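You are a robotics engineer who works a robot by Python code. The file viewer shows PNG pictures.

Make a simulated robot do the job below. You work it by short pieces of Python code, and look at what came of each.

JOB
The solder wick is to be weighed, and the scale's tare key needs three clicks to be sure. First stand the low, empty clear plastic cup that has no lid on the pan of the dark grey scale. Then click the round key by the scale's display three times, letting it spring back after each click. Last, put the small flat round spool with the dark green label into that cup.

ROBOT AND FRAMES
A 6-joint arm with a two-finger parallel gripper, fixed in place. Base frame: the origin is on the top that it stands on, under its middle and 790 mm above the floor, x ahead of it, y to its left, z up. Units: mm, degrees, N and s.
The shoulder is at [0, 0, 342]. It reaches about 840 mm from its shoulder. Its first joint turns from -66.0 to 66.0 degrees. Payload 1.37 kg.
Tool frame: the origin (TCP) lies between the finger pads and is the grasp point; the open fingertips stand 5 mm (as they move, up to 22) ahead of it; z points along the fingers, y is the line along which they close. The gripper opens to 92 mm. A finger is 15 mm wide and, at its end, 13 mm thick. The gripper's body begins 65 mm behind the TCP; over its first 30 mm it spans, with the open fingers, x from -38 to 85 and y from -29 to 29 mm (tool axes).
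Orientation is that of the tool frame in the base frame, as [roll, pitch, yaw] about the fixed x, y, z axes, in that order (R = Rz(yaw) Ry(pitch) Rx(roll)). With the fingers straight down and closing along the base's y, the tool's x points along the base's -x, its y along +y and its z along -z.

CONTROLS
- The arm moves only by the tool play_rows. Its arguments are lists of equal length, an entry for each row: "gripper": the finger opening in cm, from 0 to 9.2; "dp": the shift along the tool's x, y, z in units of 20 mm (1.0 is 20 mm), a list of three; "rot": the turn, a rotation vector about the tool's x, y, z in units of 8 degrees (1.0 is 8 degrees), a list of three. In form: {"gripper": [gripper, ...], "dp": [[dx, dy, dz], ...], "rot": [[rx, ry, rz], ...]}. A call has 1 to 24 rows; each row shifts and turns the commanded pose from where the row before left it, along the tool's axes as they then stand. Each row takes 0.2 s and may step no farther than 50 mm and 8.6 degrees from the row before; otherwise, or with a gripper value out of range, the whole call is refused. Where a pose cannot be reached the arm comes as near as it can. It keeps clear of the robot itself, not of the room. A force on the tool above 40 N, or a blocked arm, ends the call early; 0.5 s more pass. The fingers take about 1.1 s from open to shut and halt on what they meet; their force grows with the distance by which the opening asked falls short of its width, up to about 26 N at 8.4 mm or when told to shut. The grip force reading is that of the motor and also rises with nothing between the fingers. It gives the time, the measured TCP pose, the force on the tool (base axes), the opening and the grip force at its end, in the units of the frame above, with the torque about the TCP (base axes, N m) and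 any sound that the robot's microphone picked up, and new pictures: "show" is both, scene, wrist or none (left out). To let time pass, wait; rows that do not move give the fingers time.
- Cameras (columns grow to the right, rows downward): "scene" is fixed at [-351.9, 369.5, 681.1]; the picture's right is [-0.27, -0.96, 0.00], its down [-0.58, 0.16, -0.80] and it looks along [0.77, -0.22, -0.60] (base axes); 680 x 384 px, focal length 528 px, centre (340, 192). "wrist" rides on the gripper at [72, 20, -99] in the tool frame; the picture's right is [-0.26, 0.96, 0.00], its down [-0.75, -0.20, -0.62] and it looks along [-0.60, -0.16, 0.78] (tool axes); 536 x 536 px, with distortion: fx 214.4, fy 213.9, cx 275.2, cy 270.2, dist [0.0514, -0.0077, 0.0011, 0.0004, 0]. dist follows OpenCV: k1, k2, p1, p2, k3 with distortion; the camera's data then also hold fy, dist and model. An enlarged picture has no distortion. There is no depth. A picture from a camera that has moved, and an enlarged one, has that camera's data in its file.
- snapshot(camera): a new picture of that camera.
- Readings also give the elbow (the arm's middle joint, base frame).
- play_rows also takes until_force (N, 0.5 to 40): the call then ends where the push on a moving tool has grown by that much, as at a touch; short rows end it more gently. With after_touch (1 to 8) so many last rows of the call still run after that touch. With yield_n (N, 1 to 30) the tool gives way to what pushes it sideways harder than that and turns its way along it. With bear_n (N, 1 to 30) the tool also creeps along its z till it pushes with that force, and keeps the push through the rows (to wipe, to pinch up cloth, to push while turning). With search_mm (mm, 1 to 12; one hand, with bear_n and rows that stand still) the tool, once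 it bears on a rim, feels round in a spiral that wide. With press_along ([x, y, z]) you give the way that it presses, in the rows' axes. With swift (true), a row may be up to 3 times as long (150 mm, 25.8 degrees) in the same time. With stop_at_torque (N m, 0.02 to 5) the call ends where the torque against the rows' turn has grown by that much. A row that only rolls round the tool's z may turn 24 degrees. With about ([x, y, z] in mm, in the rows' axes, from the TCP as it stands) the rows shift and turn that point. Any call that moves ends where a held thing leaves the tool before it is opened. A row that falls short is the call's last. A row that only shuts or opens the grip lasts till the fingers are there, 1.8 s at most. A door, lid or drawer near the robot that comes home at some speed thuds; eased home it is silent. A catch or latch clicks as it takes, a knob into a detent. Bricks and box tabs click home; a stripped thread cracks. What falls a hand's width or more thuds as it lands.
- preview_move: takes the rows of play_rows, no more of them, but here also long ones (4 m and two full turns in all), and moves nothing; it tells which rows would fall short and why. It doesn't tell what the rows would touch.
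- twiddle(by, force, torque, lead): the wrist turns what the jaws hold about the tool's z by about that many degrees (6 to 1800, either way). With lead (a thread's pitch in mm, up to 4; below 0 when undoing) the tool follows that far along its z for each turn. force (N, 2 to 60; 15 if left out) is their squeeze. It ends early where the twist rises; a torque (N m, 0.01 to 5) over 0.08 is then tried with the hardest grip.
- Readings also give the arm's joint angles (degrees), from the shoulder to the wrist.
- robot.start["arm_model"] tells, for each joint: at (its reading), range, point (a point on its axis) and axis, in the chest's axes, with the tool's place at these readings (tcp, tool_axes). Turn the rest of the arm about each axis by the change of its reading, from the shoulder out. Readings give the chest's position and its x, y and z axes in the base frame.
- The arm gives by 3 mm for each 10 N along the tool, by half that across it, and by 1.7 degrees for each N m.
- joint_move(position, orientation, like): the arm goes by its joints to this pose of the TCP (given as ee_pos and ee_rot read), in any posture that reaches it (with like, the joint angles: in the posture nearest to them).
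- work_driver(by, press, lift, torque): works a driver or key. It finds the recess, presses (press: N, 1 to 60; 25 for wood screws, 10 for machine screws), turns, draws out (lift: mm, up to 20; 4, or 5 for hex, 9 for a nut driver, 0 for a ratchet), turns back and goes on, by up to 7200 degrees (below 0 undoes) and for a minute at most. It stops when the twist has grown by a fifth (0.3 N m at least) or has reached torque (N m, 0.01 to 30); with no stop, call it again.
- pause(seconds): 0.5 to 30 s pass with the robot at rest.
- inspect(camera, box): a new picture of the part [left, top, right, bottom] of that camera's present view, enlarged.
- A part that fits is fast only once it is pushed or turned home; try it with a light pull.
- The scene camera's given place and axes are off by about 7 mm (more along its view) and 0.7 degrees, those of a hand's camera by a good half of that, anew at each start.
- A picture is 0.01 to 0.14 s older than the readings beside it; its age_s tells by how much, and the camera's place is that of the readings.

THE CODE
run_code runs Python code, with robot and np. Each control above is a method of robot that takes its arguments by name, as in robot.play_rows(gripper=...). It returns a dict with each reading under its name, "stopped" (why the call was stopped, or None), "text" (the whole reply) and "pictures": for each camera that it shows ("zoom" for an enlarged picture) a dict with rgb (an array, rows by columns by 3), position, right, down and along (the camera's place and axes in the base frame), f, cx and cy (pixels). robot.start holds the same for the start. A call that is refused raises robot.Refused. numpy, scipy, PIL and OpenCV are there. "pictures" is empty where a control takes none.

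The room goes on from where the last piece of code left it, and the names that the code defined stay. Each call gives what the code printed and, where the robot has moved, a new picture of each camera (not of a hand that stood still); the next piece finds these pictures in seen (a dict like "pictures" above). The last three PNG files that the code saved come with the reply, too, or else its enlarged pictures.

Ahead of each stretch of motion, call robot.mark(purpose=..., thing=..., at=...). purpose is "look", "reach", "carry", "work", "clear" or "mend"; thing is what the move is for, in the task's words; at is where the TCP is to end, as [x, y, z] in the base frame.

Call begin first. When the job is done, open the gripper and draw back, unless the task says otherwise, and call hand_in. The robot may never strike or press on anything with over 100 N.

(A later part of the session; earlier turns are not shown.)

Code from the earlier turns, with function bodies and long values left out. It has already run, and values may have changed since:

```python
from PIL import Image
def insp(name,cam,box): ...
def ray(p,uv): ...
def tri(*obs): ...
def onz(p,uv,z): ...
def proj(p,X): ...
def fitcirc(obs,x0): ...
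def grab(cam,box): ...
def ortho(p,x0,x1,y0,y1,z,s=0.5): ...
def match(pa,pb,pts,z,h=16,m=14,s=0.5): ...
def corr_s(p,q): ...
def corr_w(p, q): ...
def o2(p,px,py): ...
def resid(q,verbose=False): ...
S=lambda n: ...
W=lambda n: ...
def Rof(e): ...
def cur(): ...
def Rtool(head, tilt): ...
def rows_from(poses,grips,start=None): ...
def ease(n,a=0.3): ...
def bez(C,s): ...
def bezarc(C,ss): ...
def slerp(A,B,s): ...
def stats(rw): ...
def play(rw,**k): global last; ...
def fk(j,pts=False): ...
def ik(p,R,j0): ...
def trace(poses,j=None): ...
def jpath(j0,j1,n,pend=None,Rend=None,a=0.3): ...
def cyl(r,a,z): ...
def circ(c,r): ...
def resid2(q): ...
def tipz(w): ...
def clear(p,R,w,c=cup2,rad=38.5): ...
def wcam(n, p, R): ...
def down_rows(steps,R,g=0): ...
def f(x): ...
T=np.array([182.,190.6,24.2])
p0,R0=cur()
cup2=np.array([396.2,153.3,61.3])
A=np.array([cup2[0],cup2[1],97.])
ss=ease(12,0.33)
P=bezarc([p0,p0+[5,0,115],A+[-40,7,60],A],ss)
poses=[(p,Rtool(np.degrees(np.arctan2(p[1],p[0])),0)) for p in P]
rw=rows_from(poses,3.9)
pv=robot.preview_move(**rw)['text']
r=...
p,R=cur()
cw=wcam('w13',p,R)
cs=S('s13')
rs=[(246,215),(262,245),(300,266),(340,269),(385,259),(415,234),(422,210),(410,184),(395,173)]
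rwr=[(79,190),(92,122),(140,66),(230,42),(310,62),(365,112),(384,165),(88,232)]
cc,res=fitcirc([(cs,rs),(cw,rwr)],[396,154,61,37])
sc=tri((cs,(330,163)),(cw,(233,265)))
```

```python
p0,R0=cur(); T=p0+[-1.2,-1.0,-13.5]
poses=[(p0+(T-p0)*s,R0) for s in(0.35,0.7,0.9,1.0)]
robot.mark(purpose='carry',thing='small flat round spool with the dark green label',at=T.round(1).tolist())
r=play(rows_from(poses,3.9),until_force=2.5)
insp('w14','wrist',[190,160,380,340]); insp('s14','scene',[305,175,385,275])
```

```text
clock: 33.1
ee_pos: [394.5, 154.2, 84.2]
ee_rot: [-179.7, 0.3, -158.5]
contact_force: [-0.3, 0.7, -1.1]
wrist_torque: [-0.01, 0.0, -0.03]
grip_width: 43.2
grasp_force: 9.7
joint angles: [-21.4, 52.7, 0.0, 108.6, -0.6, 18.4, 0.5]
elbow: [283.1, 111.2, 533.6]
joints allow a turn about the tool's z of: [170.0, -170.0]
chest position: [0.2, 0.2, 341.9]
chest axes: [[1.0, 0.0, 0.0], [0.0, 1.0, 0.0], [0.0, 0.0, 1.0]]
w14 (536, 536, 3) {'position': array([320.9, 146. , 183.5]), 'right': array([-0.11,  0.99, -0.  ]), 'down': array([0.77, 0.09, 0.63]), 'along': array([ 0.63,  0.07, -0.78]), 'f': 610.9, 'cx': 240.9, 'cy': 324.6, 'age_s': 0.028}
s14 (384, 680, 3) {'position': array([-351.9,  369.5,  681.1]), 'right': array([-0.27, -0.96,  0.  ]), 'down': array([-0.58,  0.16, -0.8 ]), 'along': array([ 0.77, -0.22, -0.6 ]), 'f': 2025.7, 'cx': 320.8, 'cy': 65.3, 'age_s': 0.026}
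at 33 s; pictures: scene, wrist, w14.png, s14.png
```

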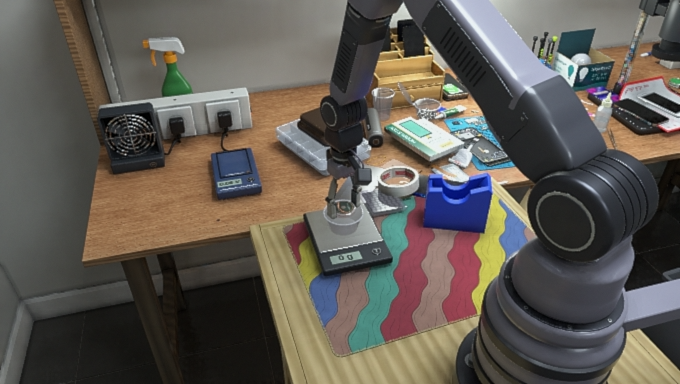

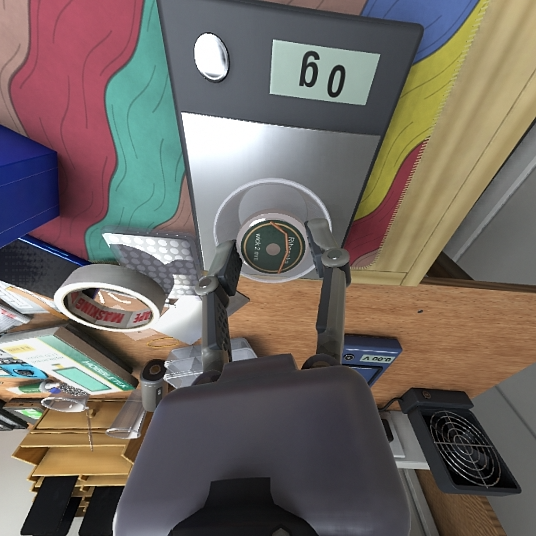

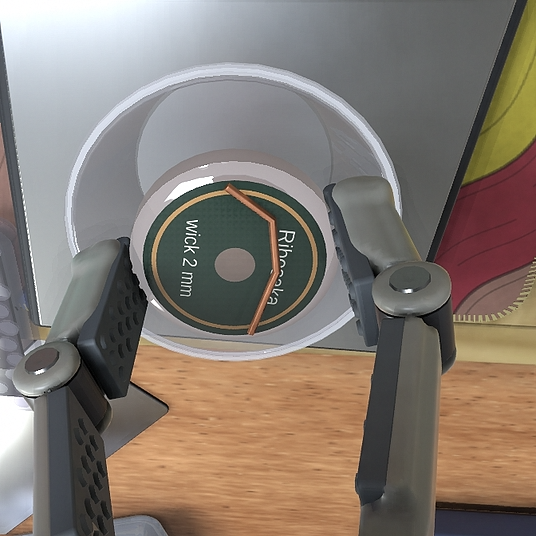

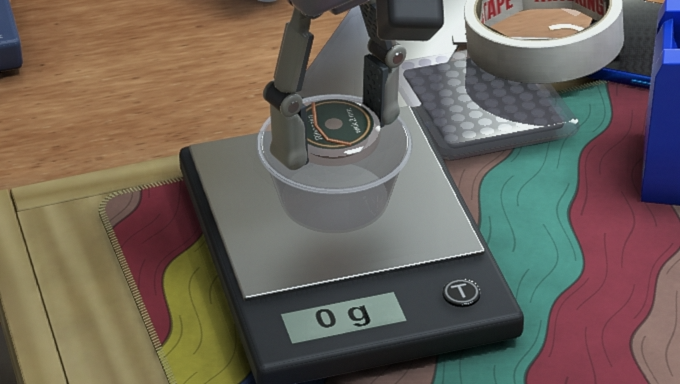

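```python
robot.mark(purpose='clear',thing='small flat round spool with the dark green label',at=cur()[0].round(1).tolist())
r=play(dict(gripper=[5.2,5.2],dp=[[0,0,0]]*2,rot=[[0,0,0]]*2))
insp('w15','wrist',[190,140,380,330]); insp('s15','scene',[305,175,385,275])
```

```text
clock: 33.9
ee_pos: [394.4, 154.2, 84.1]
ee_rot: [-179.7, 0.3, -158.5]
contact_force: [-0.4, 0.2, 0.2]
mean force: [0.12, 0.16, -0.06]
wrist_torque: [-0.01, 0.05, -0.01]
grip_width: 51.7
grasp_force: 0.0
joint angles: [-21.4, 52.7, 0.0, 108.6, -0.6, 18.4, 0.5]
elbow: [283.1, 111.2, 533.6]
joints allow a turn about the tool's z of: [170.0, -170.0]
chest position: [0.2, 0.2, 341.9]
chest axes: [[1.0, 0.0, 0.0], [0.0, 1.0, 0.0], [0.0, 0.0, 1.0]]
w15 (536, 536, 3) {'position': array([320.7, 146. , 183.5]), 'right': array([-0.11,  0.99, -0.  ]), 'down': array([0.77, 0.09, 0.63]), 'along': array([ 0.63,  0.07, -0.78]), 'f': 610.9, 'cx': 240.9, 'cy': 366.0, 'age_s': 0.026}
s15 (384, 680, 3) {'position': array([-351.9,  369.5,  681.1]), 'right': array([-0.27, -0.96,  0.  ]), 'down': array([-0.58,  0.16, -0.8 ]), 'along': array([ 0.77, -0.22, -0.6 ]), 'f': 2025.7, 'cx': 320.8, 'cy': 65.3, 'age_s': 0.025}
at 34 s; pictures: scene, wrist, w15.png, s15.png
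```

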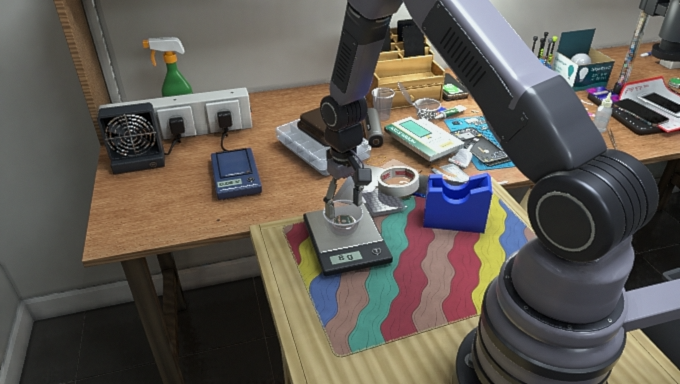

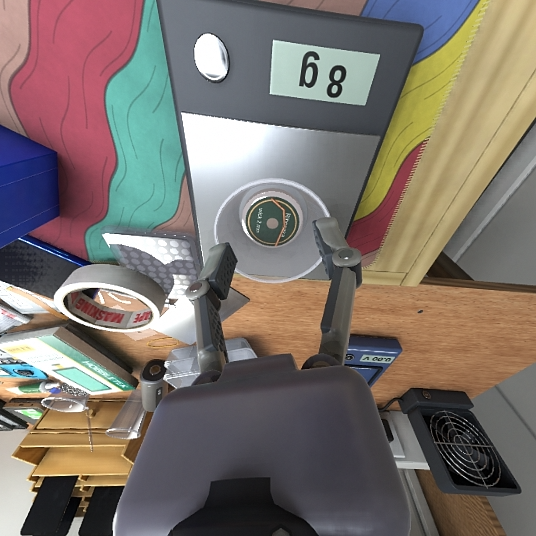

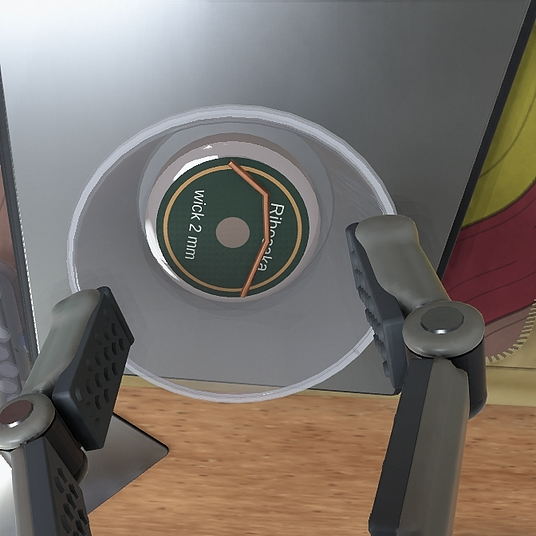

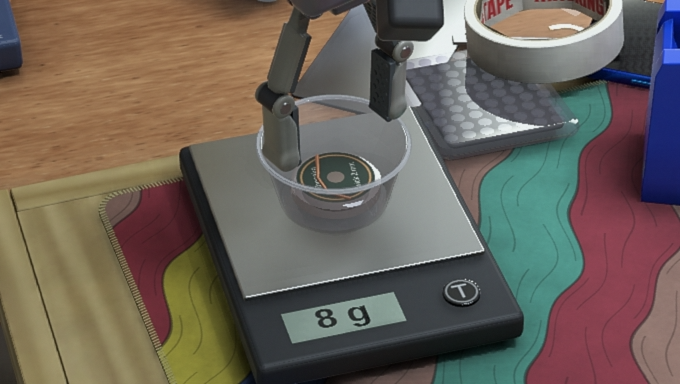

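```python
p0,R0=cur(); T=p0+[-10,-4,125]
poses=[(p0+(T-p0)*s,R0) for s in ease(6,0.4)]
rw=rows_from(poses,[5.2,9.2,9.2,9.2,9.2,9.2]); print(robot.preview_move(**rw)['text'])
robot.mark(purpose='clear',thing='small flat round spool with the dark green label',at=T.round(1).tolist())
r=play(rw)
insp('s16','scene',[295,185,400,285]); insp('w16','wrist',[190,80,380,270])
a=robot.start['pictures']['scene']['rgb']; b=robot.snapshot(camera='scene')['pictures']['scene']['rgb']
Image.fromarray(np.vstack([a,b])).save('before_after.png')
```

```text
every row is in reach
clock: 35.5
ee_pos: [385.6, 150.4, 208.4]
ee_rot: [-179.7, 0.3, -158.5]
contact_force: [-0.2, 0.8, -0.4]
wrist_torque: [0.01, -0.02, 0.0]
grip_width: 91.5
grasp_force: 0.1
joint angles: [-21.3, 34.7, 0.0, 111.2, -0.4, 33.8, 0.1]
elbow: [214.8, 83.1, 616.7]
joints allow a turn about the tool's z of: [170.0, -170.0]
chest position: [0.2, 0.2, 341.9]
chest axes: [[1.0, 0.0, 0.0], [0.0, 1.0, 0.0], [0.0, 0.0, 1.0]]
s16 (384, 680, 3) {'position': array([-351.9,  369.5,  681.1]), 'right': array([-0.27, -0.96,  0.  ]), 'down': array([-0.58,  0.16, -0.8 ]), 'along': array([ 0.77, -0.22, -0.6 ]), 'f': 2025.7, 'cx': 311.2, 'cy': 26.9, 'age_s': 0.023}
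w16 (536, 536, 3) {'position': array([310.8, 142.4, 308.4]), 'right': array([-0.11,  0.99, -0.  ]), 'down': array([0.77, 0.09, 0.63]), 'along': array([ 0.63,  0.07, -0.78]), 'f': 610.9, 'cx': 240.9, 'cy': 531.6, 'age_s': 0.024}
at 36 s; pictures: scene, wrist, s16.png, w16.png, before_after.png
```

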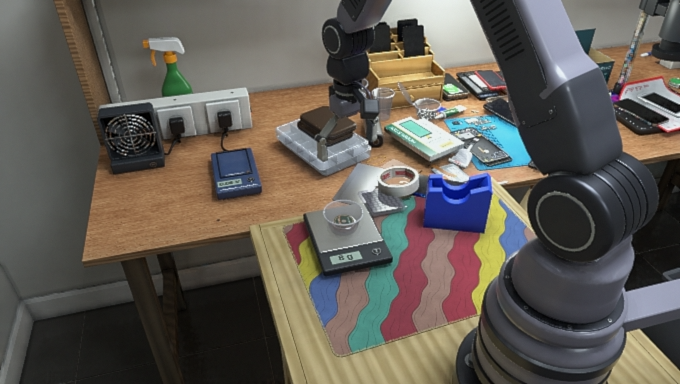

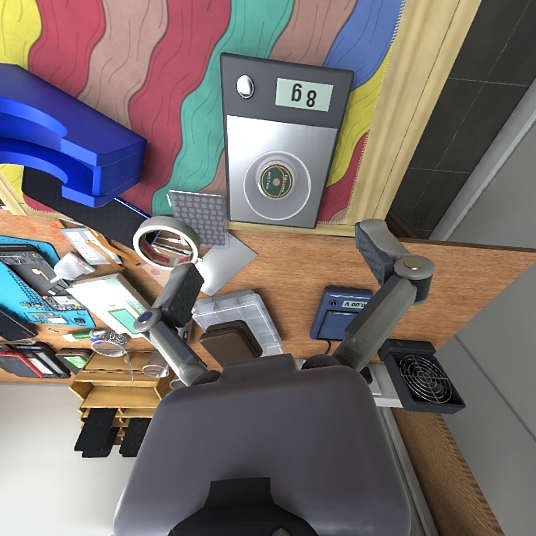

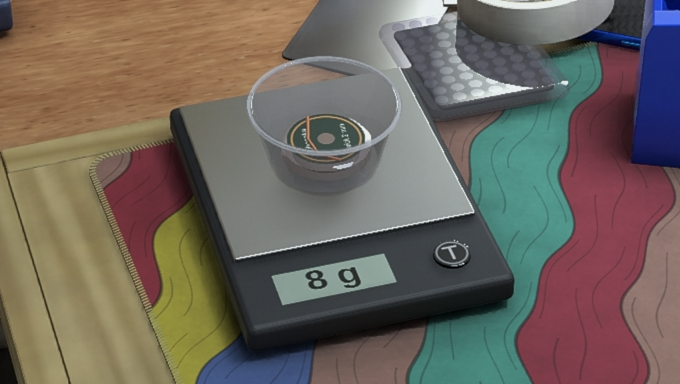

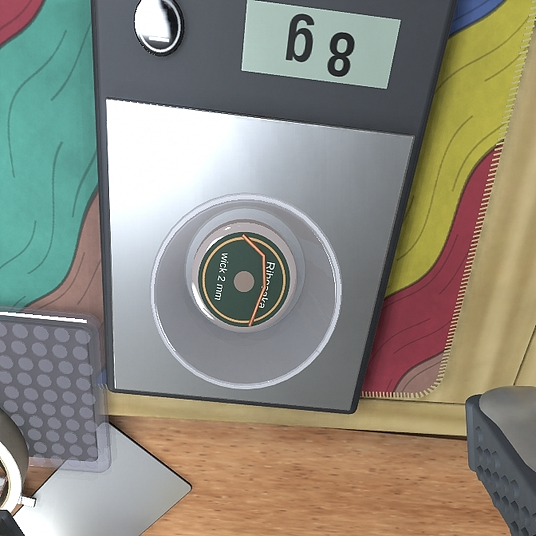

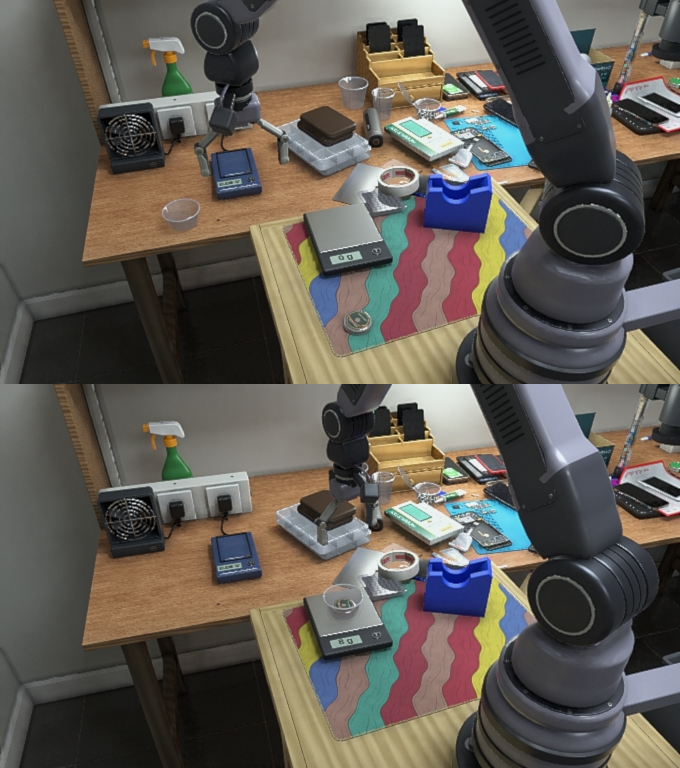

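Request:
hand_in()

```text
Handed in.
```

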